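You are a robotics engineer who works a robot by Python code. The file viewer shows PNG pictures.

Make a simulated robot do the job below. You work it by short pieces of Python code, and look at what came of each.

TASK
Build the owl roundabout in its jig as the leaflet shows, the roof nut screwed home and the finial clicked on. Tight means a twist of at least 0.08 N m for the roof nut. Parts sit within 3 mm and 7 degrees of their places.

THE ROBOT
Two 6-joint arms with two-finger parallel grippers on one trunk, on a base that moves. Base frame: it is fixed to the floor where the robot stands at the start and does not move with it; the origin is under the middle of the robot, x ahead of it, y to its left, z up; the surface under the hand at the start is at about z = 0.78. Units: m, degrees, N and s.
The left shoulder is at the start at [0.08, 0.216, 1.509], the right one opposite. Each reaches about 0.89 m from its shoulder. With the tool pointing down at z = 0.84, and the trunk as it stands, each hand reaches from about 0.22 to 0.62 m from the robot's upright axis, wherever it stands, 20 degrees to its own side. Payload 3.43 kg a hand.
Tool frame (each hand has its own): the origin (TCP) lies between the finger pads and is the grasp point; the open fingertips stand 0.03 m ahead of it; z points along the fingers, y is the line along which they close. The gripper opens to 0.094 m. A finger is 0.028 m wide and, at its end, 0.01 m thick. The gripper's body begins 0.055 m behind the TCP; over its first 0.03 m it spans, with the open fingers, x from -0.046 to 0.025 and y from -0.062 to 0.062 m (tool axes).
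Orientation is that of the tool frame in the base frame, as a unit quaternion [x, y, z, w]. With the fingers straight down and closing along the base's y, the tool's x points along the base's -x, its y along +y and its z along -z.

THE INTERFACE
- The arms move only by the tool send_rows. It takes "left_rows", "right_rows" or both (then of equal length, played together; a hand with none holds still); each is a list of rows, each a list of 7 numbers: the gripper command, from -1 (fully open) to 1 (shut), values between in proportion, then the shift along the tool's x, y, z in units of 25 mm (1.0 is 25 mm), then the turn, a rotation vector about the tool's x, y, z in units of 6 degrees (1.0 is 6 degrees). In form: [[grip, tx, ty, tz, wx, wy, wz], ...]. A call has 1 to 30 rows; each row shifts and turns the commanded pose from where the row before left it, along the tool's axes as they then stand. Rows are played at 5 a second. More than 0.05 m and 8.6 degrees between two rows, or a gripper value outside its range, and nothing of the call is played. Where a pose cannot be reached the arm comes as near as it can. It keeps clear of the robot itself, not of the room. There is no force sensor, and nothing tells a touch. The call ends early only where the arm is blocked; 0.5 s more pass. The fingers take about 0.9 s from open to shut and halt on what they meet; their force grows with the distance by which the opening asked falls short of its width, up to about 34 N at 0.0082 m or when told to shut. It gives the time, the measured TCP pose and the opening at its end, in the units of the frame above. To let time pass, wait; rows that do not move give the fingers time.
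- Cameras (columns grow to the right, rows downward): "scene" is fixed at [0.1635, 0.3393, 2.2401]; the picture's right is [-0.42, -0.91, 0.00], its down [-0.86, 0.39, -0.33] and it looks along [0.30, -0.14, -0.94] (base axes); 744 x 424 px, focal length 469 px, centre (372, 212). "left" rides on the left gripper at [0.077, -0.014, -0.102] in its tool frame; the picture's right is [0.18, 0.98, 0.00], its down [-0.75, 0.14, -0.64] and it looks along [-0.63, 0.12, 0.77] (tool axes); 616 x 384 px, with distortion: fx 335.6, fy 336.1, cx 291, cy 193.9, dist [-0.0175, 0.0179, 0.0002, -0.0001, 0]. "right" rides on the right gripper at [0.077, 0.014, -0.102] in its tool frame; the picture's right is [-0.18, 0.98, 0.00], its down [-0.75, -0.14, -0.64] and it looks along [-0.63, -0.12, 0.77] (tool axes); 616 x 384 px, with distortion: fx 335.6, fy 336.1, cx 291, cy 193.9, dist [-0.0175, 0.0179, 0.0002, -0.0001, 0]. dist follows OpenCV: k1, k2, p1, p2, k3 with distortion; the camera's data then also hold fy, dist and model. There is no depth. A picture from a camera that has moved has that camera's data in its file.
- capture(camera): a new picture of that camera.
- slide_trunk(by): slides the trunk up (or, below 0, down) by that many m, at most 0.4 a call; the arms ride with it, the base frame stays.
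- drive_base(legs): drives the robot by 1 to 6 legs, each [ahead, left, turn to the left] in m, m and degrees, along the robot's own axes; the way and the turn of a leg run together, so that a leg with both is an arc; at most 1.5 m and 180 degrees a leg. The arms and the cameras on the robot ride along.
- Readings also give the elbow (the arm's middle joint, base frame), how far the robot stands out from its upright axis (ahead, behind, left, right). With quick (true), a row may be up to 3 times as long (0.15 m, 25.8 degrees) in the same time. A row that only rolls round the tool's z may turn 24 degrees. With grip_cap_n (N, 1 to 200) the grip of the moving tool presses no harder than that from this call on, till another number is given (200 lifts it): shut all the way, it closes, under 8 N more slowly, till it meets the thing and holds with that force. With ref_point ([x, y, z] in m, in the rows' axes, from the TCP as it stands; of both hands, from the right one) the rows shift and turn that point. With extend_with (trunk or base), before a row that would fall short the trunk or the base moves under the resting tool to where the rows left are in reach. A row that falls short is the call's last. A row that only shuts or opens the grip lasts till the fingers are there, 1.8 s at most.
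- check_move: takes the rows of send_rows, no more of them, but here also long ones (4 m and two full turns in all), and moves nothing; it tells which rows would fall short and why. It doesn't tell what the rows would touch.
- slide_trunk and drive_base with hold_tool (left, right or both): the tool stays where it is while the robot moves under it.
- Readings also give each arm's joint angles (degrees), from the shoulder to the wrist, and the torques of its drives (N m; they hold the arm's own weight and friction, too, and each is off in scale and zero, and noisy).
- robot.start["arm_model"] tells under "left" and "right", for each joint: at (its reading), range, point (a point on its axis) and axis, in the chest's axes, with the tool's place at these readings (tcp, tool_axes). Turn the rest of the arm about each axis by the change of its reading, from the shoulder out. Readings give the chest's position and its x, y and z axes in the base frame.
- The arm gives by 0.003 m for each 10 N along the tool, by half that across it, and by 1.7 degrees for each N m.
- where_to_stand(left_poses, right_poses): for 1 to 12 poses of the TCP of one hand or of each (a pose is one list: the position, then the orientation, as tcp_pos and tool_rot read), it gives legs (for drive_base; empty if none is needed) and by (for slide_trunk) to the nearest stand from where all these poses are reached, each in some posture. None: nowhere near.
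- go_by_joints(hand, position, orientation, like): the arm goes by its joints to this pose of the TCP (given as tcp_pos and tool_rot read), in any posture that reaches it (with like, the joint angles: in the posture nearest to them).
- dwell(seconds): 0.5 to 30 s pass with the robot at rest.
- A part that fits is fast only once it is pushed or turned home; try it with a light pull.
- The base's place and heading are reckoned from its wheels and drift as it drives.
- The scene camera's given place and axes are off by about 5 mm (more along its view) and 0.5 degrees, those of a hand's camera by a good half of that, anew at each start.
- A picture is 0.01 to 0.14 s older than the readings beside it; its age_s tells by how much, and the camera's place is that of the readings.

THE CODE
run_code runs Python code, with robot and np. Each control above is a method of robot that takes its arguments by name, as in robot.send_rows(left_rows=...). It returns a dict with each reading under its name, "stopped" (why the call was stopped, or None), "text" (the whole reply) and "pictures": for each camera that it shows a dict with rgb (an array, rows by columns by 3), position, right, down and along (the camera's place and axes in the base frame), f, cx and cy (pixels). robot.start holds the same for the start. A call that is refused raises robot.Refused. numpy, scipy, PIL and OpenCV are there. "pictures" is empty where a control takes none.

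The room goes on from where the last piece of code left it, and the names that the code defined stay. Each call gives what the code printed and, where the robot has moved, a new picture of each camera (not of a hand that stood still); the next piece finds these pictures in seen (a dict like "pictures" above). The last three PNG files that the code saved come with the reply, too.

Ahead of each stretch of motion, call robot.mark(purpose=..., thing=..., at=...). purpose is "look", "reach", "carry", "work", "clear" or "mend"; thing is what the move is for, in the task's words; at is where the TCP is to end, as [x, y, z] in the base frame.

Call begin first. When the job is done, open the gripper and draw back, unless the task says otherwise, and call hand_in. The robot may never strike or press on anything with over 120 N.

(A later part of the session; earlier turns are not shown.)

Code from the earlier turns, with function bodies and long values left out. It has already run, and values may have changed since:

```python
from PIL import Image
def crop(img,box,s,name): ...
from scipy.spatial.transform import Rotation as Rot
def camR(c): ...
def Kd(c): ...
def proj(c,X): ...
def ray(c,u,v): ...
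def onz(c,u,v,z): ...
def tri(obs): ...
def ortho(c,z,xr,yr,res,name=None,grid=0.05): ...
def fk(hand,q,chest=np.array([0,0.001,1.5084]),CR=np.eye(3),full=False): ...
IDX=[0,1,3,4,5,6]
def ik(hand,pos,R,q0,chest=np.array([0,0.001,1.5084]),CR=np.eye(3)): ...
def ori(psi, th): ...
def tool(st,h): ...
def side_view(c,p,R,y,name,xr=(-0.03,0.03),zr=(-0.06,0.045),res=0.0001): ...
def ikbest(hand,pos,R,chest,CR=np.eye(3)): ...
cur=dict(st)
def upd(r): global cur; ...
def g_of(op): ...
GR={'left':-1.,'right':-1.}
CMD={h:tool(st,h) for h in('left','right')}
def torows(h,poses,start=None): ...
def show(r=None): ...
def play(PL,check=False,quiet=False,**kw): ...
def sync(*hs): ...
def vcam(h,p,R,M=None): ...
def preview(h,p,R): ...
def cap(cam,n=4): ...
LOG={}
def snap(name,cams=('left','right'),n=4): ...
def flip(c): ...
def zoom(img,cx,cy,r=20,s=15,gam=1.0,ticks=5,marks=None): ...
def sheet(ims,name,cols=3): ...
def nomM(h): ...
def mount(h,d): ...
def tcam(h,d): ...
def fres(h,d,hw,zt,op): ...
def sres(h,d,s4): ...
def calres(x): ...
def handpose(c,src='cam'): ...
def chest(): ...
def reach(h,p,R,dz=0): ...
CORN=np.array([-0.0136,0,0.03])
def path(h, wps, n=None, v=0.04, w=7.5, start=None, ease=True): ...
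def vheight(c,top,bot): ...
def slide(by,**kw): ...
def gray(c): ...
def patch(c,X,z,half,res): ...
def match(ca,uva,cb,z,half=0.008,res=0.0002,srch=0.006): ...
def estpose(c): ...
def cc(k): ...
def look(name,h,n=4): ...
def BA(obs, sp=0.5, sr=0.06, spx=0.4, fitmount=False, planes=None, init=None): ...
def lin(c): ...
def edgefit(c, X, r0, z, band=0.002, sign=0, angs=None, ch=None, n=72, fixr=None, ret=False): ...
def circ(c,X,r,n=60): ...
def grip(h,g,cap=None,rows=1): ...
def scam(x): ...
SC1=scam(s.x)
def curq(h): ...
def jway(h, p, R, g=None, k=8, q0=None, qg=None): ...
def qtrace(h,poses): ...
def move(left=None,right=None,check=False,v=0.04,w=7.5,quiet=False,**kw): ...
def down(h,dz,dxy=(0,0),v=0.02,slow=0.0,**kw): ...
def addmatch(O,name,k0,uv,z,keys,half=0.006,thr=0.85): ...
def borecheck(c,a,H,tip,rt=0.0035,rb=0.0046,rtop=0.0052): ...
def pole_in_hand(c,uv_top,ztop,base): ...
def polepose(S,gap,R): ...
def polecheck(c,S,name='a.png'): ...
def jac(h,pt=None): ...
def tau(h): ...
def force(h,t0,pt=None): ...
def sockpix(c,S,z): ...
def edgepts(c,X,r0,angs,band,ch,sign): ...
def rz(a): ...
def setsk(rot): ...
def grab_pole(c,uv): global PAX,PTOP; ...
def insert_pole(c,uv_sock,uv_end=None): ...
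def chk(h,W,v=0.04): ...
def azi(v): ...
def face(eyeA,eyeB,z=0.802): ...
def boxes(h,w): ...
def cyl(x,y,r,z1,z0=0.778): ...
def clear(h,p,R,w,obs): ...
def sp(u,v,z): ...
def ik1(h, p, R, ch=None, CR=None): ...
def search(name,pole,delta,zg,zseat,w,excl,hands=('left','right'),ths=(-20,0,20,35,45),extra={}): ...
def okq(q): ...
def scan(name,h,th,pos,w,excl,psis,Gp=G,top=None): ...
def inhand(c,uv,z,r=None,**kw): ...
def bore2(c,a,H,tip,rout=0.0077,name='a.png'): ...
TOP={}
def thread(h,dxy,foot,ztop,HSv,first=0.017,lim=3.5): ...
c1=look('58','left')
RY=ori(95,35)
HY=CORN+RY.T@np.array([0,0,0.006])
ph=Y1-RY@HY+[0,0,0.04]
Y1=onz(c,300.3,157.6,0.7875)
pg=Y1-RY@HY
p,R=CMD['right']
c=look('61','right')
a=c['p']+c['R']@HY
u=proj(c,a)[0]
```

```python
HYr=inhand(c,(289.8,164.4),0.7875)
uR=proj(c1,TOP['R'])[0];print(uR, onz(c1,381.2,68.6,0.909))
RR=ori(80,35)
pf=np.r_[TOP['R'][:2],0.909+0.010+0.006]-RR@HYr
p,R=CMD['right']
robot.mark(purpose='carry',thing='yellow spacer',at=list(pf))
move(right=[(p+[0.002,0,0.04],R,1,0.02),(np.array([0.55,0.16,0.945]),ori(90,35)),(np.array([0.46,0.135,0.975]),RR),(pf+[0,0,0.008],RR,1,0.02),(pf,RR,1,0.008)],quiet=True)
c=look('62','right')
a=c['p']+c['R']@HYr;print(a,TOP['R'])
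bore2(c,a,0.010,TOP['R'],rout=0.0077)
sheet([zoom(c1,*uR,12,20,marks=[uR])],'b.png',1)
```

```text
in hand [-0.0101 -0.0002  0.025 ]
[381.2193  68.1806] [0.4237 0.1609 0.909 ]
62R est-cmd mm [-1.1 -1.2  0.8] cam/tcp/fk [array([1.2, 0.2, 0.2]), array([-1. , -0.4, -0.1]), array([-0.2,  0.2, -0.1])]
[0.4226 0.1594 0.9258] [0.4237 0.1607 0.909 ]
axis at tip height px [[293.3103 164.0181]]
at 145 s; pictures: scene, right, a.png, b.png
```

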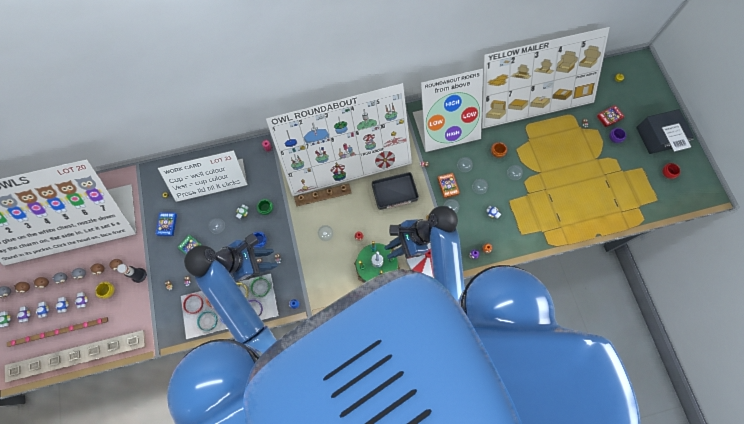

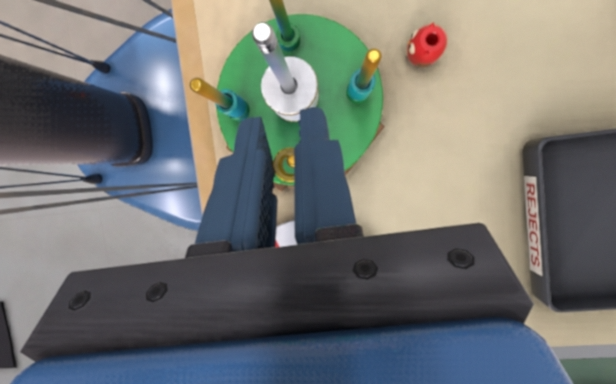

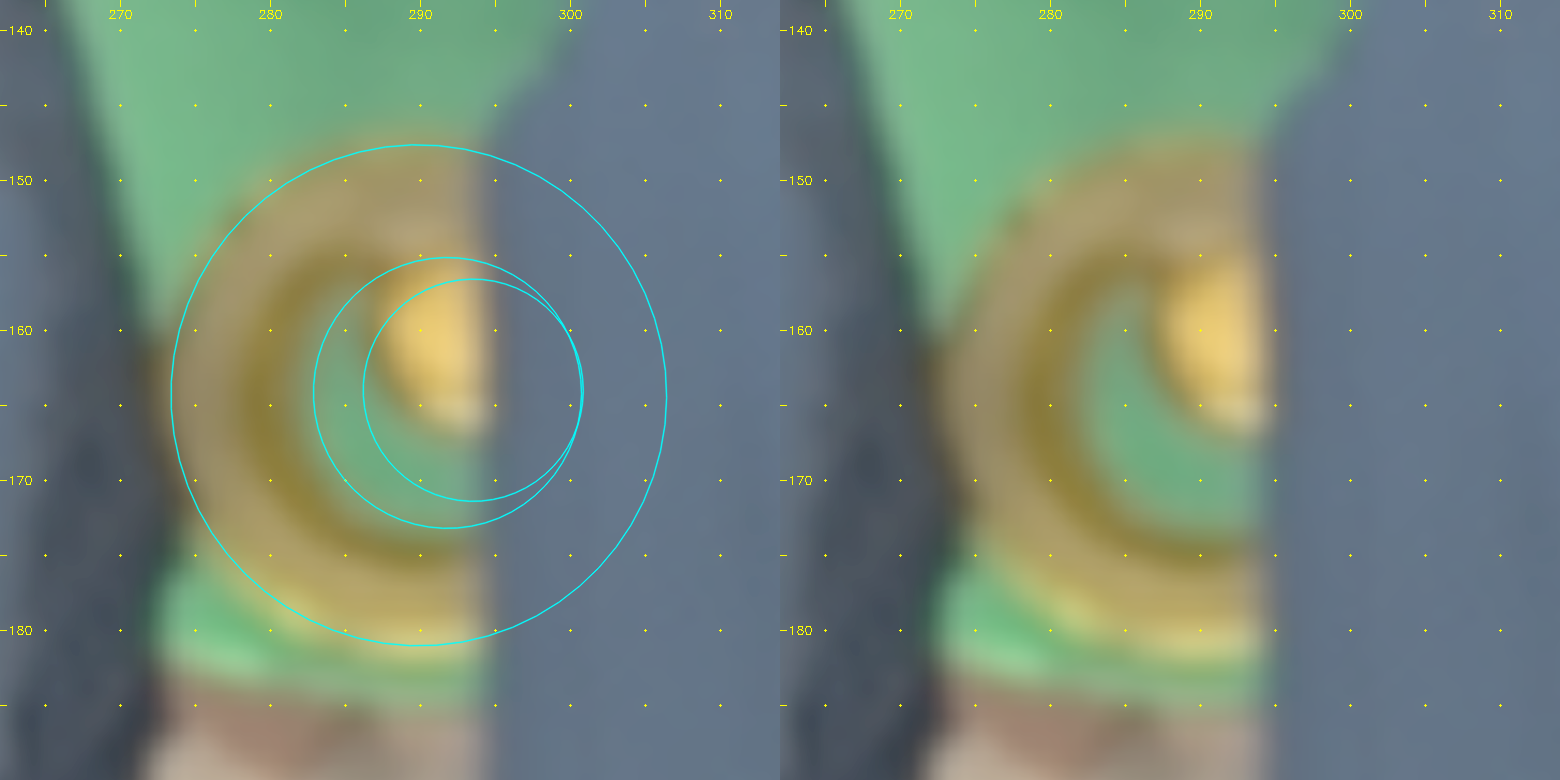

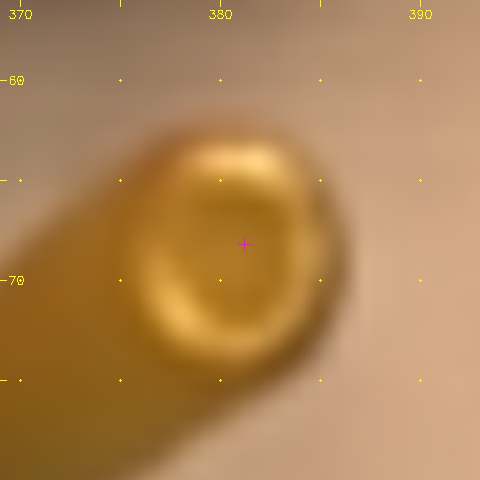

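```python
X=onz(c,293.6,159.8,0.909);d=(X-a)[:2];print(X,d)
robot.mark(purpose='carry',thing='yellow spacer',at=list(np.array([0.4245,0.161,0.848])-RR@HYr))
p,R=CMD['right'];t0=tau('right')
move(right=[(p+np.r_[d,-0.002],R,1,0.002),(p+np.r_[d,-0.019],R,1,0.005)],quiet=True)
c=look('63','right')
a=c['p']+c['R']@HYr;print(a,force('right',t0,a))
bore2(c,a,0.010,TOP['R'],rout=0.0077)
```

```text
[0.4234 0.1614 0.909 ] [0.0008 0.002 ]
63R est-cmd mm [ 2.7  1.  -1.4] cam/tcp/fk [array([1.4, 0.1, 0.5]), array([-0.5, -0. , -0.5]), array([-0.9, -0.1, -0. ])]
[0.4261 0.1624 0.9053] ('hand pushes with', array([ 0.4,  1.3, -0.9]), 'z only', np.float64(-0.0))
axis at tip height px [[288.9367 164.4887]]
at 147 s; pictures: scene, right, a.png
```

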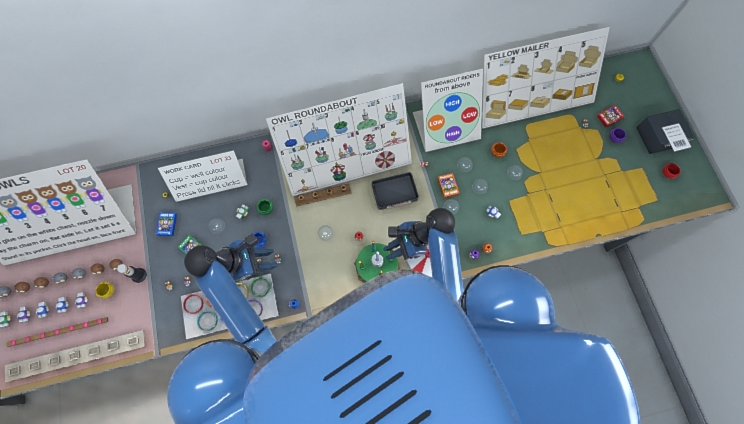

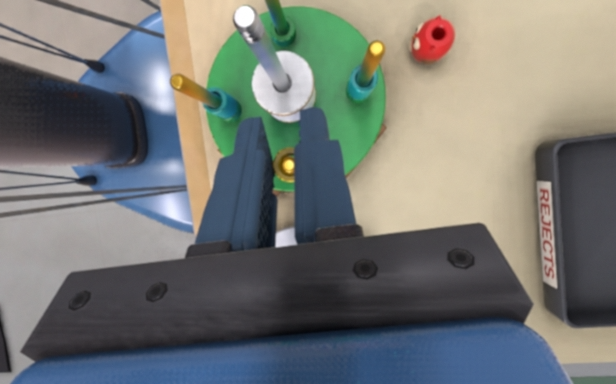

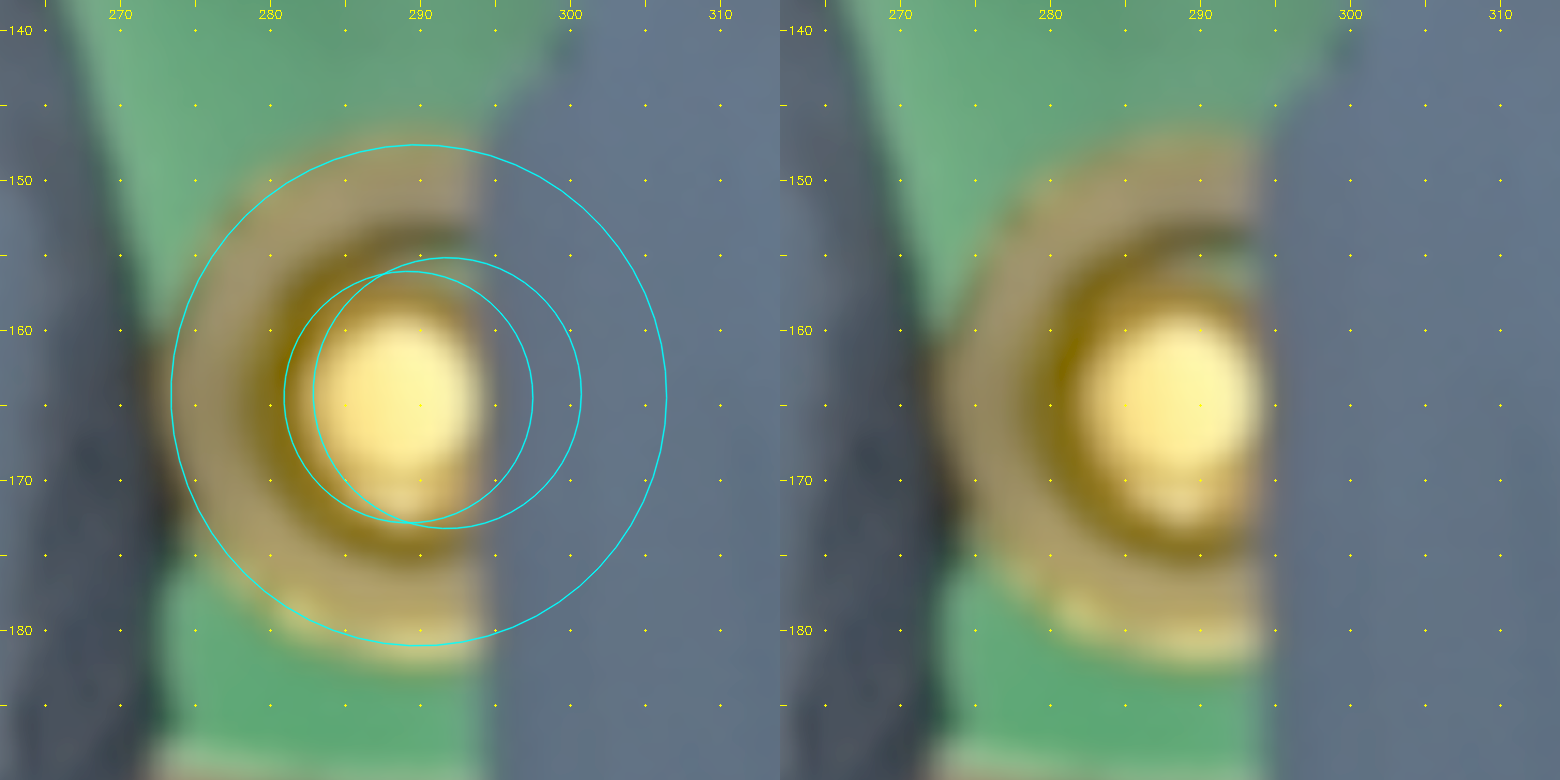

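```python
p,R=CMD['right']
pe=np.array([0.4245,0.1603,0.8485])-R@HYr
move(right=[(pe,R)],v=0.016,quiet=True)
c=look('64','right');a=c['p']+c['R']@HYr;f=force('right',t0,a);print(a,f)
Image.fromarray(c['rgb'][40:280,150:430]).resize((840,720),Image.BICUBIC).save('b.png')
if abs(f[3])<3:
    p,R=CMD['right']
    robot.mark(purpose='clear',thing='yellow spacer',at=list(p+[-0.003,-0.02,0.10]))
    grip('right',g_of(0.024))
    move(right=[(p+[0,-0.002,0.03],R,GR['right'],0.02),(p+[-0.003,-0.02,0.10],R,GR['right'],0.035)],quiet=True)
    c=look('65','right')
    Image.fromarray(c['rgb']).resize((1232,768),Image.BICUBIC).save('a.png')
```

```text
64R est-cmd mm [-1.7  0.1  0.8] cam/tcp/fk [array([ 0.7, -0.5,  0.8]), array([-0.2,  0.2, -1. ]), array([-0.4,  0.2,  0.2])]
[0.4228 0.1604 0.8493] ('hand pushes with', array([ 0.4,  1.1, -0.8]), 'z only', np.float64(-0.1))
left tcp [0.5379 0.4971 0.9974] err mm [-2.1 -2.9 -2.6] deg [-0.11 -0.2   0.05] open 0.0305 q [20.3, -2.4, 0.0, 113.5, 38.0, -115.2, 90.8] tau [1.25, 7.96, -1.17, 6.1, 0.76, -0.11, -0.19]
right tcp [0.4225 0.1544 0.8764] err mm [0.6 0.  0.9] deg [0.03 0.   0.03] open 0.0242 q [9.7, -12.0, 0.0, 101.1, 34.4, -95.3, 80.4] tau [-1.38, 4.87, -0.92, 6.82, 0.72, 0.0, -0.1]
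t 148.9 stopped None chest [0.1029, 0.3624, 1.4484] base [0.1044, 0.3621, -10.9]
65R est-cmd mm [-0.7 -0.2 -0.9] cam/tcp/fk [array([ 0.6, -0.3,  0.1]), array([-0.2,  0.2, -0.4]), array([-0.4,  0.2,  0.3])]
at 150 s; pictures: scene, right, b.png, a.png
```

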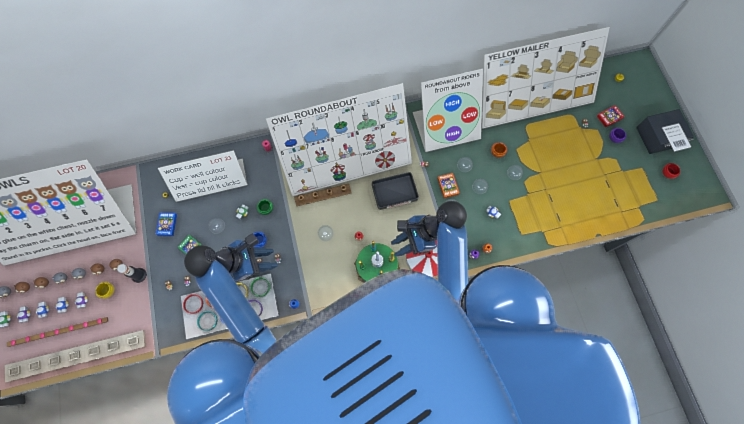

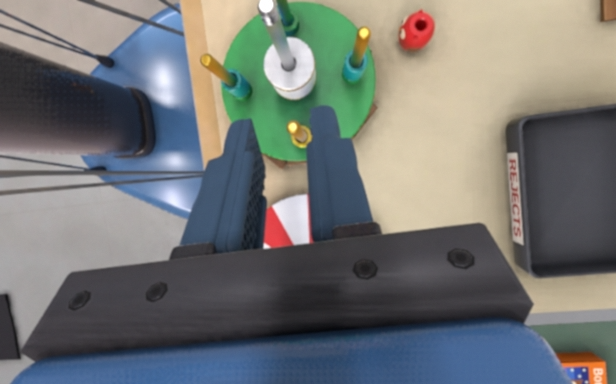

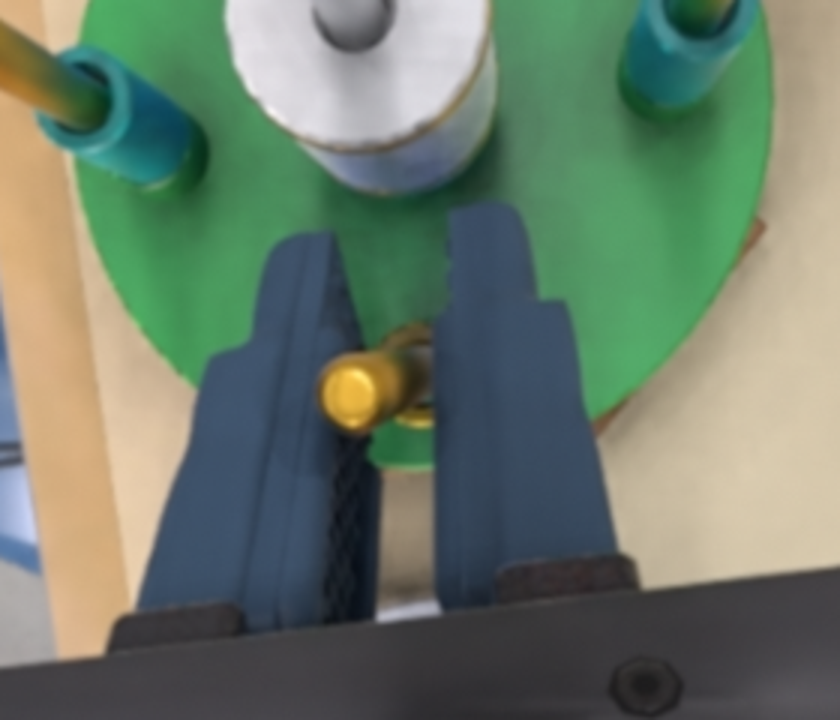

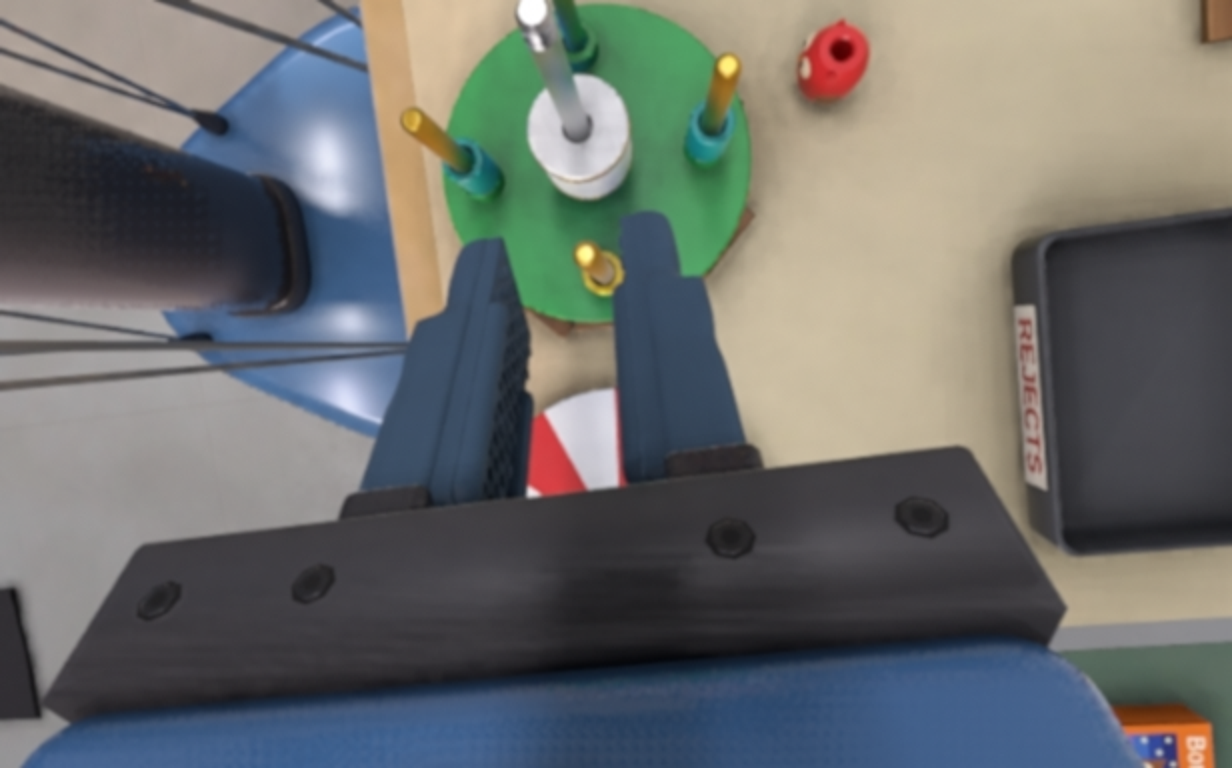

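```python
r=robot.capture(camera='scene');print(r['text'])
```

```text
taken
at 150 s; pictures: none, as the robot has not moved
```

```python
print({k:v for k,v in cur.items() if k not in('arm_model','text')})
def q4(R): return list(Rot.from_matrix(R).as_quat())
Y2=np.array([0.951,0.740,0.7875])
for ps in(-10,-40,-70,-100):
    R=ori(ps,35);p=Y2-R@HY
    print(ps,robot.where_to_stand(left_poses=[list(p)+q4(R)])['text'])
im=r['pictures']['scene']['rgb']
Image.fromarray(im[110:290,130:370]).resize((1440,1080),Image.BICUBIC).save('a.png')
```

```text
{'stopped': None, 't': 150.5, 'left_tcp_pos': [0.538, 0.4971, 0.9974], 'left_tool_rot': [-0.644, 0.703, -0.205, -0.221], 'left_opening': 0.0305, 'left_joint angles': [20.3, -2.4, 0.0, 113.5, 38.0, -115.2, 90.8], 'left_joint torques': [1.56, 7.8, -0.84, 6.01, 0.73, -0.14, -0.2], 'left_elbow': [0.2425, 0.5616, 1.0858], 'right_tcp_pos': [0.418, 0.1344, 0.9742], 'right_tool_rot': [0.728, 0.617, 0.229, -0.193], 'right_opening': 0.0242, 'right_joint angles': [13.8, -11.0, 0.0, 118.0, 36.7, -112.2, 87.7], 'right_joint torques': [-1.7, 5.73, -0.68, 6.18, 0.72, -0.01, -0.03], 'right_elbow': [0.112, 0.1495, 1.0854], 'trunk travel left (down, up)': [-0.78, 0.06], 'robot x, y, heading': [0.1044, 0.3621, -10.9], 'stands out': [0.45, 0.377, 0.387, 0.339], 'chest position': [0.1031, 0.3623, 1.4484], 'chest axes': [[0.9827, -0.1851, -0.0002], [0.1851, 0.9827, 0.0], [0.0002, 0.0, 1.0]], 'pictures': {'scene': {'position': array([0.1635, 0.3393, 2.2401]), 'right': array([-0.416 , -0.9094,  0.    ]), 'down': array([-0.8585,  0.3927, -0.3296]), 'along': array([ 0.2998, -0.1371, -0.9441]), 'f': 469.3, 'cx': 372.0, 'cy': 212.0, 'age_s': 0.121, 'rgb': array([[[187, 200, 207],
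        [187, 200, 208],
        [188, 201, 209],
        ...,
        [141, 150, 157],
        [139, 148, 155],
        [140, 148, 155]],

       [[187, 200, 207],
        [186, 199, 206],
        [188, 199, 208],
        ...,
        [140, 148, 155],
        [140, 149, 155],
        [141, 150, 156]],

       [[187, 200, 207],
        [186, 198, 206],
        [187, 198, 207],
        ...,
        [140, 149, 155],
        [140, 149, 156],
        [141, 150, 156]],

       ...,

       [[ 98,  98,  96],
        [ 99,  99,  97],
        [ 99, 100,  97],
        ...,
        [ 80, 125, 190],
        [ 79, 124, 189],
        [ 76, 121, 186]],

       [[ 97,  98,  96],
        [ 97,  98,  95],
        [ 98, 100,  96],
        ...,
        [ 81, 126, 191],
        [ 82, 124, 189],
        [ 81, 122, 186]],

       [[ 95,  96,  93],
        [ 95,  96,  93],
        [ 96,  98,  94],
        ...,
        [ 76, 120, 185],
        [ 84, 124, 189],
        [ 90, 127, 191]]], shape=(424, 744, 3), dtype=uint8)}, 'right': {'position': array([ 0.4671, -0.1042,  1.1265]), 'right': array([ 0.1845,  0.9828, -0.0001]), 'down': array([ 0.7532, -0.1414,  0.6424]), 'along': array([ 0.6314, -0.1186, -0.7664]), 'f': 335.6, 'cx': 291.0, 'cy': 193.9, 'fy': 336.1, 'dist': array([-0.0175,  0.0179,  0.0002, -0.0001,  0.    ]), 'model': 'radial', 'age_s': 0.109, 'rgb': array([[[209, 165,  59],
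        [209, 165,  60],
        [212, 168,  66],
        ...,
        [226, 210, 180],
        [227, 211, 180],
        [228, 213, 181]],

       [[209, 165,  60],
        [210, 166,  61],
        [209, 165,  62],
        ...,
        [227, 211, 180],
        [226, 210, 179],
        [227, 212, 181]],

       [[210, 165,  61],
        [210, 165,  62],
        [211, 167,  65],
        ...,
        [227, 212, 180],
        [228, 213, 182],
        [227, 212, 181]],

       ...,

       [[217, 208, 203],
        [219, 209, 204],
        [219, 209, 204],
        ...,
        [229, 218, 213],
        [231, 219, 214],
        [230, 218, 214]],

       [[217, 207, 203],
        [220, 210, 206],
        [220, 210, 205],
        ...,
        [230, 218, 213],
        [230, 218, 214],
        [231, 218, 214]],

       [[219, 208, 205],
        [219, 209, 205],
        [220, 210, 205],
        ...,
        [230, 217, 213],
        [229, 217, 212],
        [231, 218, 214]]], shape=(384, 616, 3), dtype=uint8)}, 'left': {'position': array([0.4016, 0.406 , 1.17  ]), 'right': array([-0.1846,  0.9828,  0.0004]), 'down': array([0.7542, 0.1414, 0.6413]), 'along': array([ 0.6301,  0.1186, -0.7674]), 'f': 335.6, 'cx': 291.0, 'cy': 193.9, 'fy': 336.1, 'dist': array([-0.0175,  0.0179,  0.0002, -0.0001,  0.    ]), 'model': 'radial', 'age_s': 0.102, 'rgb': array([[[178, 149, 120],
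        [178, 150, 121],
        [178, 150, 121],
        ...,
        [219, 179, 158],
        [218, 178, 156],
        [216, 177, 155]],

       [[180, 151, 122],
        [179, 150, 121],
        [179, 151, 121],
        ...,
        [219, 179, 158],
        [218, 178, 157],
        [217, 178, 156]],

       [[178, 151, 120],
        [178, 150, 120],
        [177, 149, 120],
        ...,
        [219, 179, 158],
        [218, 179, 157],
        [218, 178, 157]],

       ...,

       [[179, 159, 152],
        [161, 144, 141],
        [135, 124, 126],
        ...,
        [ 76,  57,  50],
        [158, 136, 127],
        [201, 176, 164]],

       [[163, 147, 144],
        [137, 125, 126],
        [112, 105, 112],
        ...,
        [ 97,  77,  70],
        [178, 155, 145],
        [203, 177, 165]],

       [[143, 130, 130],
        [118, 109, 114],
        [ 95,  92, 102],
        ...,
        [128, 108, 100],
        [194, 170, 159],
        [205, 178, 165]]], shape=(384, 616, 3), dtype=uint8)}}, "right joints allow a turn about the tool's z of": [80.0, -260.0], 'left hand out of reach, approached as far as the arm can': 'row 1 (row 1: joint 5 at its end (1 is at the shoulder); short by 0.007 m and 2.0 degrees)', "left joints allow a turn about the tool's z of": [0.0, 0.0]}
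-10 legs: [[0.075, 0.075, 0.0]]
by: -0.4
-40 legs: [[0.075, 0.225, 0.0]]
by: -0.3
-70 legs: [[0.075, 0.3, 0.0], [0.0, 0.0, -15.0]]
by: -0.3
-100 legs: [[0.075, 0.3, 0.0], [0.0, 0.0, -30.0]]
by: -0.2
at 150 s; pictures: scene, a.png
```

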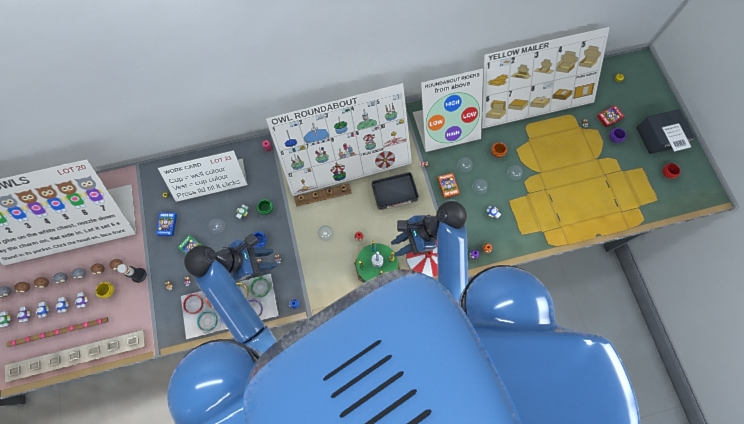

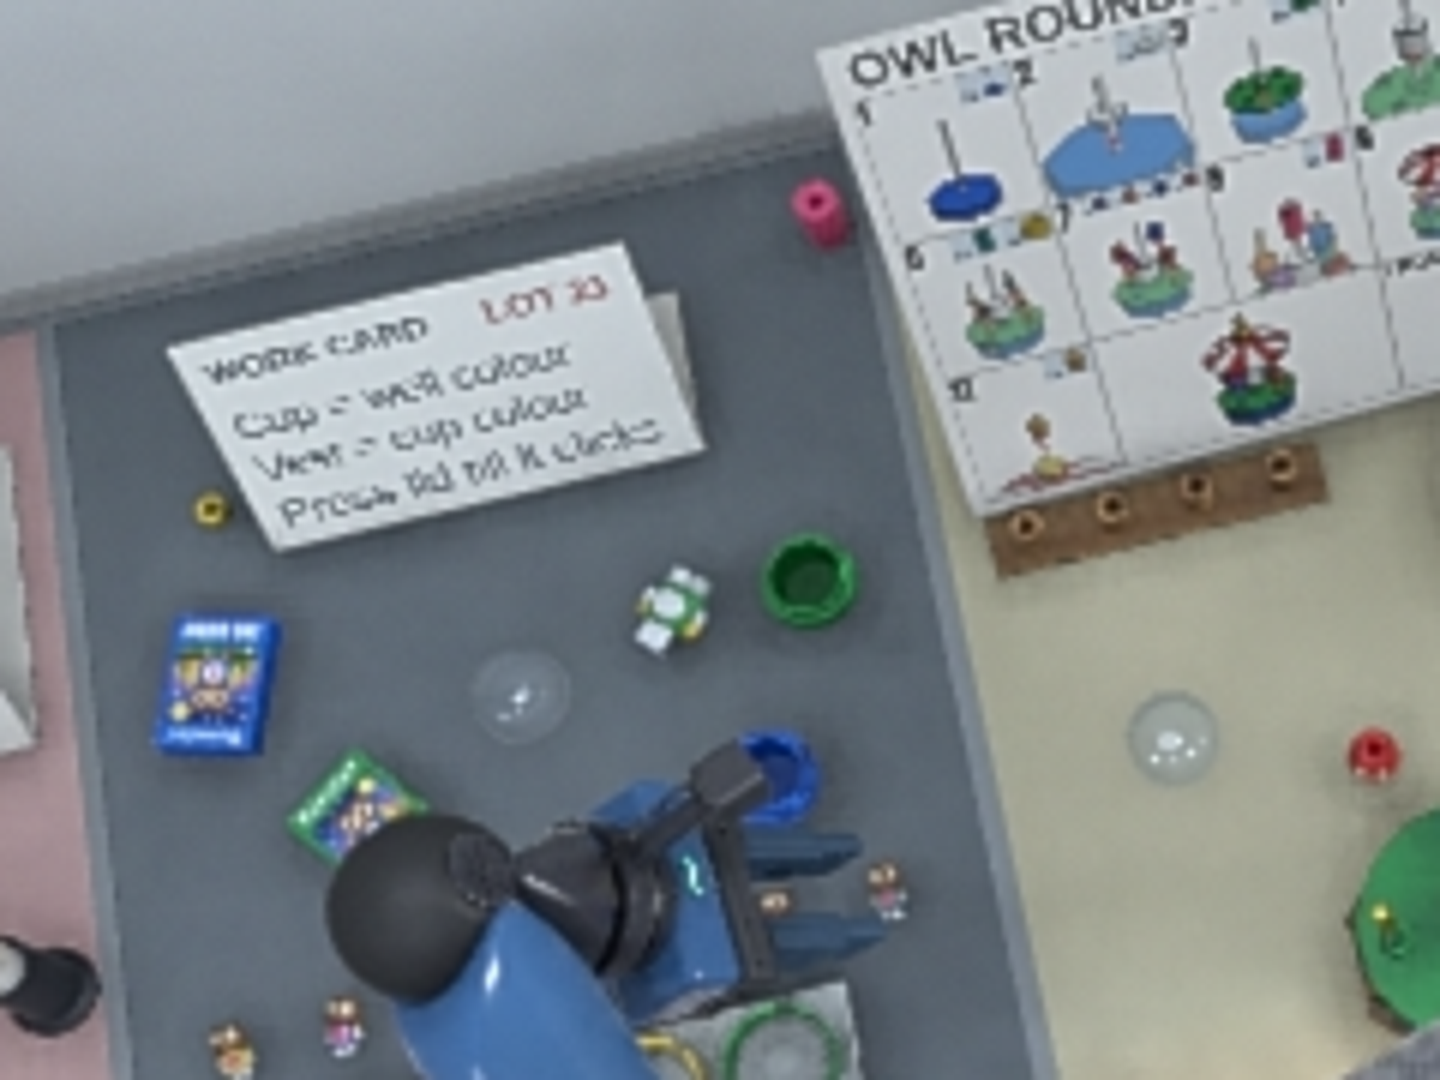

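```python
snap('66',('scene',),6)
sc=dict(SC1);sc['rgb']=LOG['66S']['rgb']
sheet([zoom(sc,170,188,24,16,gam=0.9),zoom(sc,272,152,24,16,gam=0.9)],'a.png',2)
hd=np.radians(-10.1);EA=np.array([np.cos(hd),np.sin(hd),0]);EL=np.array([-np.sin(hd),np.cos(hd),0])
BL=onz(sc,176.2,202,0.778);BR=onz(sc,247.8,185.2,0.778);Y2=onz(sc,165.1,194.7,0.7875)
print(BL,BR,Y2,np.degrees(np.arctan2(*(BL-BR)[1::-1]))-90)
e=(BL-BR)/np.linalg.norm(BL-BR)
for uv,B in(((158,168),BL),((233.7,150.3),BR)):
    zs=np.linspace(0.78,1.0,221);X=np.array([onz(sc,*uv,z) for z in zs]);i=np.argmin(abs((X-B)@e));print(X[i],(X[i]-B)@EA)
print('spacer rel. to card corner: ahead,left',(Y2-BL)@np.array([e[1],-e[0],0]),(Y2-BL)@e)
```

```text
[0.9155 0.7166 0.778 ] [0.8691 0.4793 0.778 ] [0.9514 0.7398 0.7875] -11.061683932618038
[0.9852 0.7028 0.9   ] 0.07108320579677217
[0.9363 0.4663 0.907 ] 0.06848345325865098
spacer rel. to card corner: ahead,left 0.030814115131929866 0.029657400705793414
at 150 s; pictures: a.png
```

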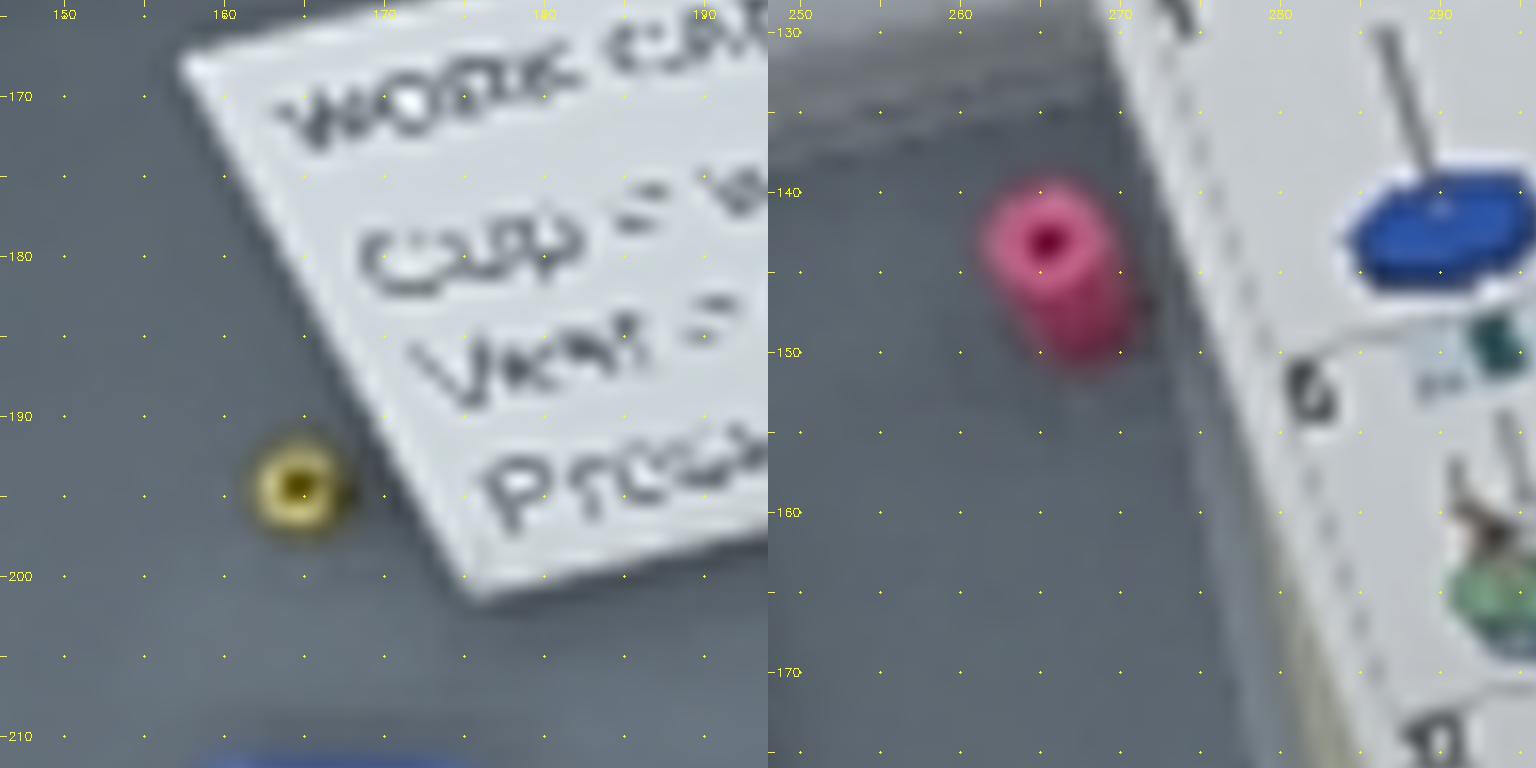

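```python
Y2=onz(sc,164.6,194.4,0.7875);BL=onz(sc,175.7,201.7,0.778);print(Y2,BL,(Y2-BL)@EA,(Y2-BL)@EL)
def tent(BL,w,back,h,back2,ea=EA,el=EL,n=60):
    P=[]
    for s in np.r_[np.linspace(0,0.05,14),np.linspace(0.055,w,25)]:
        for t in np.linspace(0,1,n):
            P.append(BL-el*s+ea*back*t+[0,0,h*t]);P.append(BL-el*s+ea*(back+(back2-back)*t)+[0,0,h*(1-t)])
    return np.array(P)
bx=np.array([onz(sc,*uv,0.795) for uv in((159.5,212),(177,212.5),(174,235),(156,235))]);print(bx)
BOX=np.array([bx[0]+(bx[1]-bx[0])*s+(bx[3]-bx[0])*t for s in np.linspace(0,1,12) for t in np.linspace(0,1,14)])
OB2={'card':tent(BL,0.243,0.071,0.125,0.14),'box':BOX}
B0=np.array([0.1044,0.3621,0])
def standch(a,l,turn,dz):
    h=np.radians(-10.7+turn);return B0+EA*a+EL*l+[-0.0013,0,1.4484+dz],np.array([[np.cos(h),-np.sin(h),0],[np.sin(h),np.cos(h),0],[0,0,1]])
for th in(25,35,45,55):
    row=[]
    for ps in(5,-10,-20,-30,-45,-60,-75,-90,-100,-110):
        R=ori(ps,th);H=CORN+R.T@np.array([0,0,0.006]);p=Y2-R@H
        row.append((ps,clear('left',p,R,0.023,OB2)[0]))
    print(th,row)
```

```text
[0.9532 0.741  0.7875] [0.9172 0.7178 0.778 ] 0.03131448179538634 0.029142227489030052
[[0.8966 0.7725 0.795 ]
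 [0.8702 0.7211 0.795 ]
 [0.8007 0.7533 0.795 ]
 [0.8258 0.8058 0.795 ]]
25 [(5, 0), (-10, 3), (-20, 2), (-30, 1), (-45, 0), (-60, 0), (-75, 3), (-90, 3), (-100, 4), (-110, 7)]
35 [(5, 0), (-10, 3), (-20, 2), (-30, 2), (-45, 2), (-60, 4), (-75, 5), (-90, 4), (-100, 6), (-110, 9)]
45 [(5, 0), (-10, 3), (-20, 3), (-30, 3), (-45, 5), (-60, 7), (-75, 6), (-90, 5), (-100, 9), (-110, 11)]
55 [(5, 0), (-10, 3), (-20, 3), (-30, 5), (-45, 9), (-60, 8), (-75, 6), (-90, 9), (-100, 12), (-110, 15)]
at 150 s; pictures: none, as the robot has not moved
```

```python
def tb(X): return np.array([(X-B0)@EA,(X-B0)@EL,X[2]]).round(3)
def bt(a,l,z): return B0+EA*a+EL*l+[0,0,z]
L2=onz(sc,135.7,235,0.778);print('left leaflet corner',L2,tb(L2))
zs=np.linspace(0.78,1.1,321);X=np.array([onz(sc,88,160.5,z) for z in zs]);i=np.argmin(abs((X-L2)@EL));print(tb(X[i]))
print('bottle',tb(onz(sc,138,275,0.778)),tb(onz(sc,122,268,0.88)),'Y2',tb(Y2))
OB2['leaf2']=tent(L2,0.4,tb(X[i])[0]-tb(L2)[0],X[i][2]-0.778,0.28,el=-EL)
Image.fromarray(sc['rgb'][140:320,40:280]).resize((1440,1080),Image.BICUBIC).save('a.png')
for th,ps in((45,-50),(45,-60),(45,-70),(50,-50),(50,-55),(45,-100)):
    R=ori(ps,th);H=CORN+R.T@np.array([0,0,0.006]);p=Y2-R@H
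    print(th,ps,[clear('left',p,R,0.023,{k:v}) for k,v in OB2.items()],tb(p-0.205*R[:,2]))
    for st in((0,0.28,-30,-0.12),(0,0.28,-30,-0.15),(0,0.2,-35,-0.17),(0,0.3,0,-0.24)):
        q=ik1('left',p,R,*standch(*st));print('   ',st,None if q is None else q[IDX].round())
```

```text
left leaflet corner [0.8624 0.8712 0.778 ] [0.657 0.634 0.778]
[0.812 0.634 1.027]
bottle [0.522 0.641 0.778] [0.522 0.639 0.88 ] Y2 [0.769 0.522 0.788]
45 -50 [(7, 'card'), (24, 'box'), (0, 'leaf2')] [0.649 0.622 0.957]
    (0, 0.28, -30, -0.12) [ 53.  27.  57.  43. -67. 106.]
    (0, 0.28, -30, -0.15) [ 53.  26.  64.  41. -72. 111.]
    (0, 0.2, -35, -0.17) [ 68.  33.  57.  44. -78. 103.]
    (0, 0.3, 0, -0.24) [ 11.  39.  58.  36. -69. 125.]
45 -60 [(7, 'card'), (24, 'box'), (0, 'leaf2')] [0.668 0.642 0.957]
    (0, 0.28, -30, -0.12) [ 54.  33.  47.  46. -72.  95.]
    (0, 0.28, -30, -0.15) [ 54.  32.  56.  44. -77. 100.]
    (0, 0.2, -35, -0.17) [ 69.  40.  45.  45. -81.  91.]
    (0, 0.3, 0, -0.24) [ 13.  45.  48.  41. -73. 113.]
45 -70 [(6, 'card'), (26, 'box'), (0, 'leaf2')] [0.691 0.657 0.957]
    (0, 0.28, -30, -0.12) [ 55.  42.  31.  47. -74.  82.]
    (0, 0.28, -30, -0.15) [ 55.  38.  44.  46. -80.  88.]
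    (0, 0.2, -35, -0.17) None
    (0, 0.3, 0, -0.24) [ 14.  54.  31.  45. -74.  98.]
50 -50 [(9, 'card'), (16, 'box'), (0, 'leaf2')] [0.638 0.632 0.943]
    (0, 0.28, -30, -0.12) [ 55.  27.  56.  49. -65. 101.]
    (0, 0.28, -30, -0.15) [ 55.  25.  63.  47. -70. 106.]
    (0, 0.2, -35, -0.17) [ 70.  32.  55.  49. -76.  99.]
    (0, 0.3, 0, -0.24) [ 12.  37.  59.  41. -67. 122.]
50 -55 [(8, 'card'), (16, 'box'), (0, 'leaf2')] [0.648 0.643 0.943]
    (0, 0.28, -30, -0.12) [ 55.  30.  51.  51. -68.  96.]
    (0, 0.28, -30, -0.15) [ 55.  28.  59.  49. -73. 101.]
    (0, 0.2, -35, -0.17) [ 70.  36.  49.  50. -79.  93.]
    (0, 0.3, 0, -0.24) [ 13.  40.  54.  44. -69. 115.]
45 -100 [(9, 'card'), (35, 'box'), (0, 'leaf2')] [0.769 0.678 0.957]
    (0, 0.28, -30, -0.12) None
    (0, 0.28, -30, -0.15) None
    (0, 0.2, -35, -0.17) None
    (0, 0.3, 0, -0.24) None
at 150 s; pictures: a.png
```

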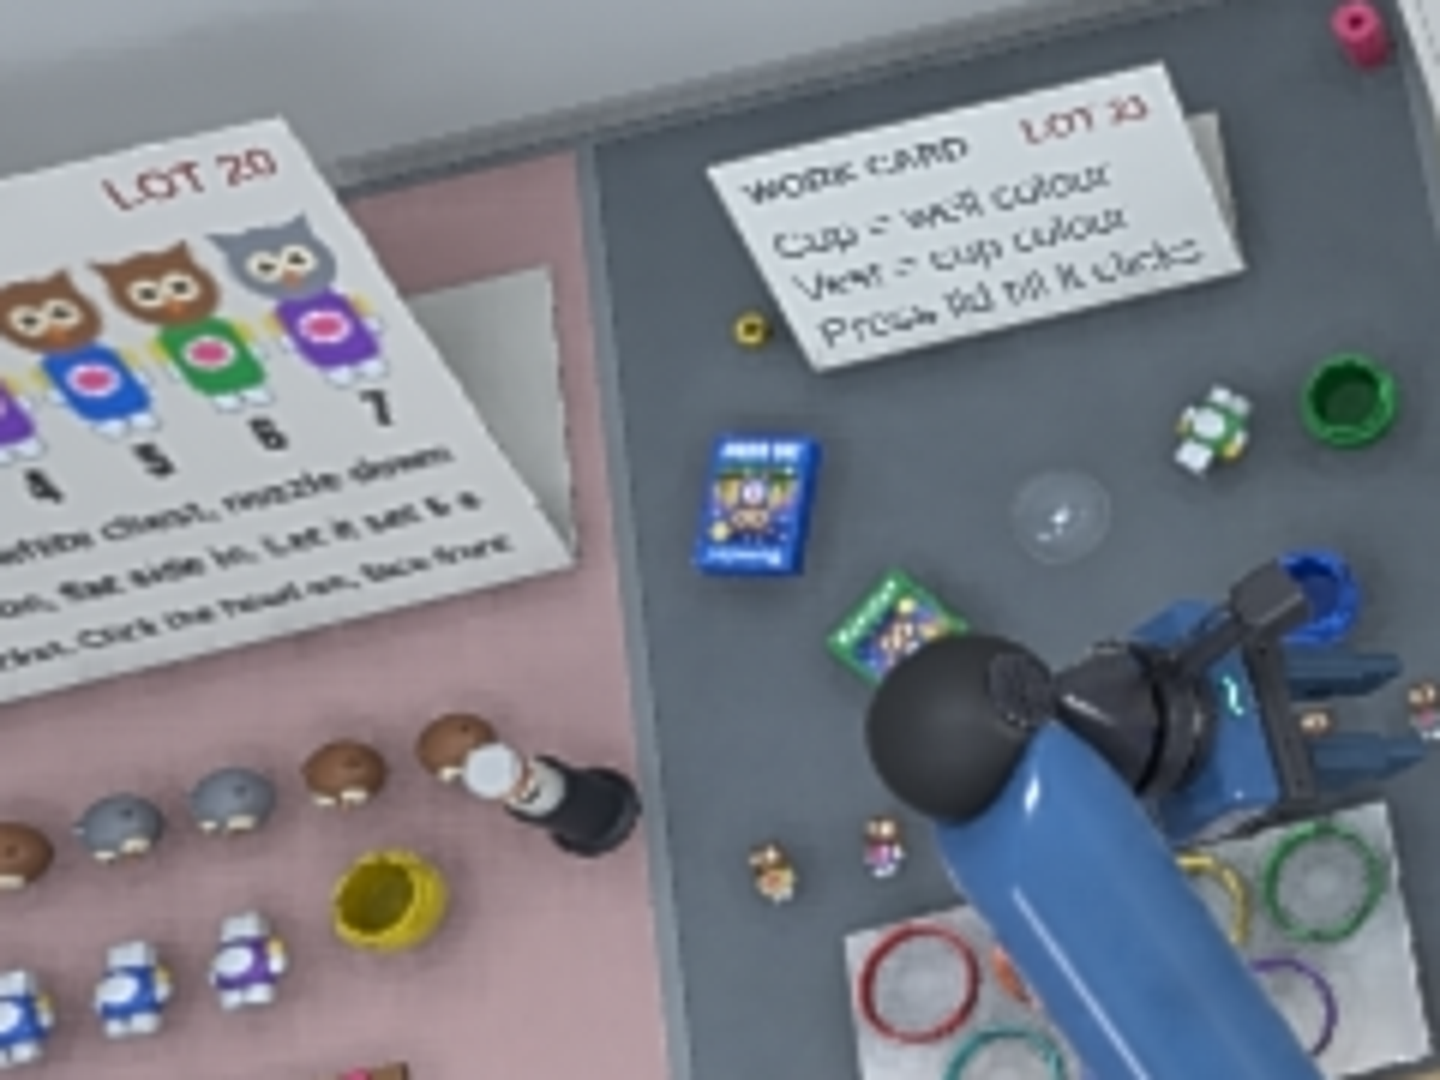

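```python
for th in(35,45,50,55,60):
    for ps in(-10,-20,-25,-30,-35,-40,-45):
        R=ori(ps,th);H=CORN+R.T@np.array([0,0,0.006]);p=Y2-R@H
        qs=[ik1('left',p,R,*standch(*st)) for st in((0,0.2,-30,-0.12),(0,0.28,-30,-0.07),(0,0.1,-30,-0.17))]
        print(th,ps,[clear('left',p,R,0.021,{k:v})[0] for k,v in OB2.items()],[None if q is None else q[IDX].round().astype(int).tolist() for q in qs])
```

```text
35 -10 [4, 38, 50] [[51, 24, 67, 14, -58, 156], [42, 21, 62, 9, -49, 165], [61, 32, 63, 19, -65, 146]]
35 -20 [3, 38, 37] [[53, 26, 64, 21, -61, 142], [45, 23, 60, 17, -51, 149], [63, 35, 58, 25, -68, 133]]
35 -25 [3, 38, 30] [[54, 27, 62, 24, -63, 135], [46, 24, 58, 21, -53, 141], [64, 37, 55, 27, -69, 127]]
35 -30 [3, 38, 23] [[55, 29, 59, 27, -64, 129], [47, 25, 56, 25, -54, 134], [64, 39, 51, 29, -70, 121]]
35 -35 [3, 38, 18] [[56, 31, 56, 29, -66, 122], [48, 27, 54, 28, -56, 127], [65, 41, 47, 31, -71, 115]]
35 -40 [3, 37, 17] [[57, 33, 53, 31, -67, 116], [49, 28, 51, 30, -58, 121], [66, 44, 42, 33, -72, 109]]
35 -45 [2, 36, 12] [[57, 35, 49, 33, -69, 110], [49, 31, 47, 32, -60, 114], [66, 47, 35, 34, -73, 102]]
45 -10 [4, 24, 41] [[53, 19, 70, 21, -48, 150], [43, 16, 65, 14, -38, 160], [63, 27, 67, 27, -57, 140]]
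45 -20 [4, 24, 35] [[56, 21, 67, 30, -53, 134], [46, 18, 62, 27, -42, 140], [65, 30, 62, 35, -61, 127]]
45 -25 [4, 24, 27] [[57, 23, 64, 34, -56, 127], [48, 19, 60, 32, -45, 132], [66, 32, 58, 38, -64, 120]]
45 -30 [4, 24, 19] [[58, 25, 61, 38, -58, 120], [49, 21, 58, 37, -47, 124], [67, 35, 54, 40, -66, 114]]
45 -35 [4, 24, 13] [[59, 27, 57, 40, -61, 114], [51, 23, 55, 40, -50, 116], [68, 38, 48, 42, -68, 108]]
45 -40 [4, 24, 13] [[60, 30, 53, 43, -64, 108], [52, 25, 51, 43, -53, 110], [68, 41, 42, 44, -70, 101]]
45 -45 [5, 24, 5] [[61, 33, 48, 45, -66, 102], [53, 28, 47, 46, -56, 103], [69, 46, 33, 46, -71, 94]]
50 -10 [4, 16, 33] [[53, 17, 71, 26, -43, 146], [44, 14, 65, 19, -32, 155], [64, 25, 68, 32, -52, 136]]
50 -20 [4, 16, 33] [[57, 20, 67, 37, -49, 129], [47, 16, 62, 35, -37, 133], [67, 28, 62, 40, -58, 122]]
50 -25 [4, 16, 26] [[58, 21, 64, 41, -52, 122], [49, 18, 60, 40, -41, 124], [68, 31, 58, 44, -61, 116]]
50 -30 [4, 16, 17] [[59, 24, 61, 44, -55, 115], [50, 20, 57, 45, -44, 117], [68, 34, 53, 46, -64, 110]]
50 -35 [5, 16, 12] [[60, 26, 57, 47, -59, 109], [52, 22, 54, 48, -48, 109], [69, 37, 48, 48, -66, 103]]
50 -40 [6, 16, 10] [[61, 29, 52, 49, -62, 103], [53, 24, 50, 51, -51, 103], [70, 41, 40, 50, -68, 97]]
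50 -45 [8, 16, 2] [[62, 32, 46, 51, -65, 97], [54, 28, 45, 53, -55, 96], [70, 46, 30, 52, -69, 89]]
55 -10 [4, 9, 26] [[54, 15, 71, 32, -38, 140], [44, 13, 64, 26, -25, 148], [65, 23, 68, 38, -48, 131]]
55 -20 [4, 9, 26] [[58, 18, 66, 44, -45, 122], [48, 15, 61, 44, -33, 124], [68, 27, 62, 47, -55, 117]]
55 -25 [5, 9, 24] [[59, 20, 63, 48, -49, 115], [50, 17, 59, 50, -37, 115], [69, 29, 57, 50, -58, 111]]
55 -30 [6, 9, 16] [[60, 23, 60, 52, -53, 109], [52, 19, 56, 54, -41, 108], [70, 33, 52, 53, -62, 104]]
55 -35 [7, 9, 12] [[62, 25, 55, 54, -57, 103], [53, 21, 52, 57, -46, 101], [70, 36, 46, 55, -65, 98]]
55 -40 [9, 9, 7] [[63, 28, 50, 56, -60, 97], [54, 24, 47, 59, -50, 95], [71, 41, 37, 57, -67, 91]]
55 -45 [10, 9, 0] [[63, 32, 43, 58, -64, 90], [55, 28, 41, 61, -54, 89], None]
60 -10 [4, 1, 18] [[55, 14, 69, 41, -32, 131], [44, 12, 62, 39, -19, 136], [66, 21, 68, 46, -44, 124]]
60 -20 [5, 1, 18] [[59, 17, 65, 53, -42, 114], [49, 14, 59, 57, -29, 111], [69, 26, 61, 54, -52, 111]]
60 -25 [6, 1, 18] [[60, 19, 61, 57, -46, 107], [51, 16, 57, 62, -34, 104], [70, 29, 56, 57, -56, 104]]
60 -30 [8, 1, 15] [[62, 22, 57, 60, -51, 101], [53, 18, 53, 65, -40, 97], [71, 32, 50, 60, -60, 98]]
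60 -35 [10, 1, 13] [[63, 25, 52, 62, -55, 95], [54, 21, 49, 67, -45, 91], [72, 36, 43, 62, -64, 92]]
60 -40 [11, 1, 4] [[64, 29, 46, 64, -59, 90], [55, 25, 43, 69, -49, 86], [72, 42, 32, 64, -66, 85]]
60 -45 [10, 1, 0] [[65, 33, 39, 65, -63, 84], [57, 29, 36, 70, -54, 79], None]
at 150 s; pictures: none, as the robot has not moved
```

```python
RY2=ori(-30,50);HY2=CORN+RY2.T@np.array([0,0,0.006])
pg=Y2-RY2@HY2;ppre=pg-0.07*RY2[:,2]+[0,0,0.10]
robot.mark(purpose='reach',thing='yellow spacer',at=list(pg))
pr,Rr=CMD['right']
WR=[(bt(0.36,-0.21,1.01),ori(62,38),g_of(0.045)),(bt(0.38,-0.23,1.10),ori(-10,38))]
WL=[(bt(0.47,0.38,1.0),ori(0,50),g_of(0.024))]
move(left=WL,right=WR,check=True)
```

```text
14 rows: right hand would fall short: row 13, 14 (row 13: joint 3 at its end (1 is at the shoulder); short by 0.009 m and 6.0 degrees; no clear posture reaches the last pose from here; it does with the base 0.0 m ahead and 0.1 to the left; it does with the tool turned by [12.0, -2.0, 9.0] degrees about the base axes; with extend_with the robot looks for a place from which the rows are in reach)
left [0.544 0.506 1.   ] [  22.   -2.    0.  114.   39. -114.   93.] 0.0
left [0.551 0.518 1.   ] [  25.   -4.    0.  115.   39. -111.   96.] 0.0
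left [0.558 0.53  1.   ] [  27.   -5.    0.  116.   40. -107.   99.] 0.0
left [0.565 0.541 1.   ] [  29.   -6.    0.  116.   40. -103.  103.] 0.0
left [0.572 0.553 1.   ] [ 31.  -7.   0. 117.  40. -98. 106.] 0.0
left [0.58  0.565 1.   ] [ 33.  -8.   0. 118.  39. -94. 110.] 0.0
left [0.587 0.577 1.   ] [ 34. -10.   0. 118.  39. -89. 114.] 0.0
left [0.594 0.589 1.   ] [ 35. -11.   0. 118.  37. -84. 119.] 0.0
left [0.601 0.601 1.   ] [ 35. -12.   0. 119.  36. -79. 124.] 0.0
left [0.609 0.612 1.   ] [ 35. -12.   0. 119.  33. -74. 130.] 0.0
left [0.616 0.624 1.   ] [ 34. -13.   0. 119.  30. -69. 136.] 0.0
left [0.623 0.636 1.   ] [ 33. -13.   0. 118.  26. -64. 144.] 0.0
left [0.63  0.648 1.   ] [ 32. -13.   0. 118.  21. -60. 152.] 0.0
left [0.634 0.654 1.   ] [ 31. -13.   0. 118.  18. -58. 157.] 0.0
right [0.419 0.126 0.981] [  16.  -11.    0.  119.   38. -112.   90.] 0.0
right [0.42  0.111 0.994] [  20.  -12.    0.  121.   39. -112.   94.] 0.0
right [0.422 0.095 1.008] [  24.  -12.    0.  124.   41. -112.   98.] 0.0
right [0.423 0.09  1.017] [  25.  -13.    0.  126.   41. -109.  104.] 0.0
right [0.425 0.088 1.026] [  25.  -15.    0.  129.   40. -106.  110.] 0.0
right [0.426 0.086 1.035] [  24.  -16.    0.  132.   38. -103.  116.] 0.0
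right [0.428 0.084 1.043] [  24.  -18.    0.  135.   36. -100.  122.] 0.0
right [0.43  0.081 1.052] [ 22. -19.   0. 138.  33. -97. 129.] 0.0
right [0.431 0.079 1.061] [ 20. -21.   0. 141.  29. -94. 137.] 0.0
right [0.433 0.077 1.069] [ 17. -22.   0. 143.  25. -91. 145.] 0.0
right [0.434 0.075 1.078] [ 14. -22.   0. 145.  19. -89. 153.] 0.0
right [0.436 0.072 1.087] [ 10. -22.   0. 147.  13. -89. 163.] 0.0
right [0.437 0.07  1.096] [  6. -21.   0. 147.   7. -88. 172.] 6.1
right [0.438 0.069 1.1  ] [  7. -21.   0. 147.   7. -89. 172.] 12.9
at 150 s; pictures: scene
```

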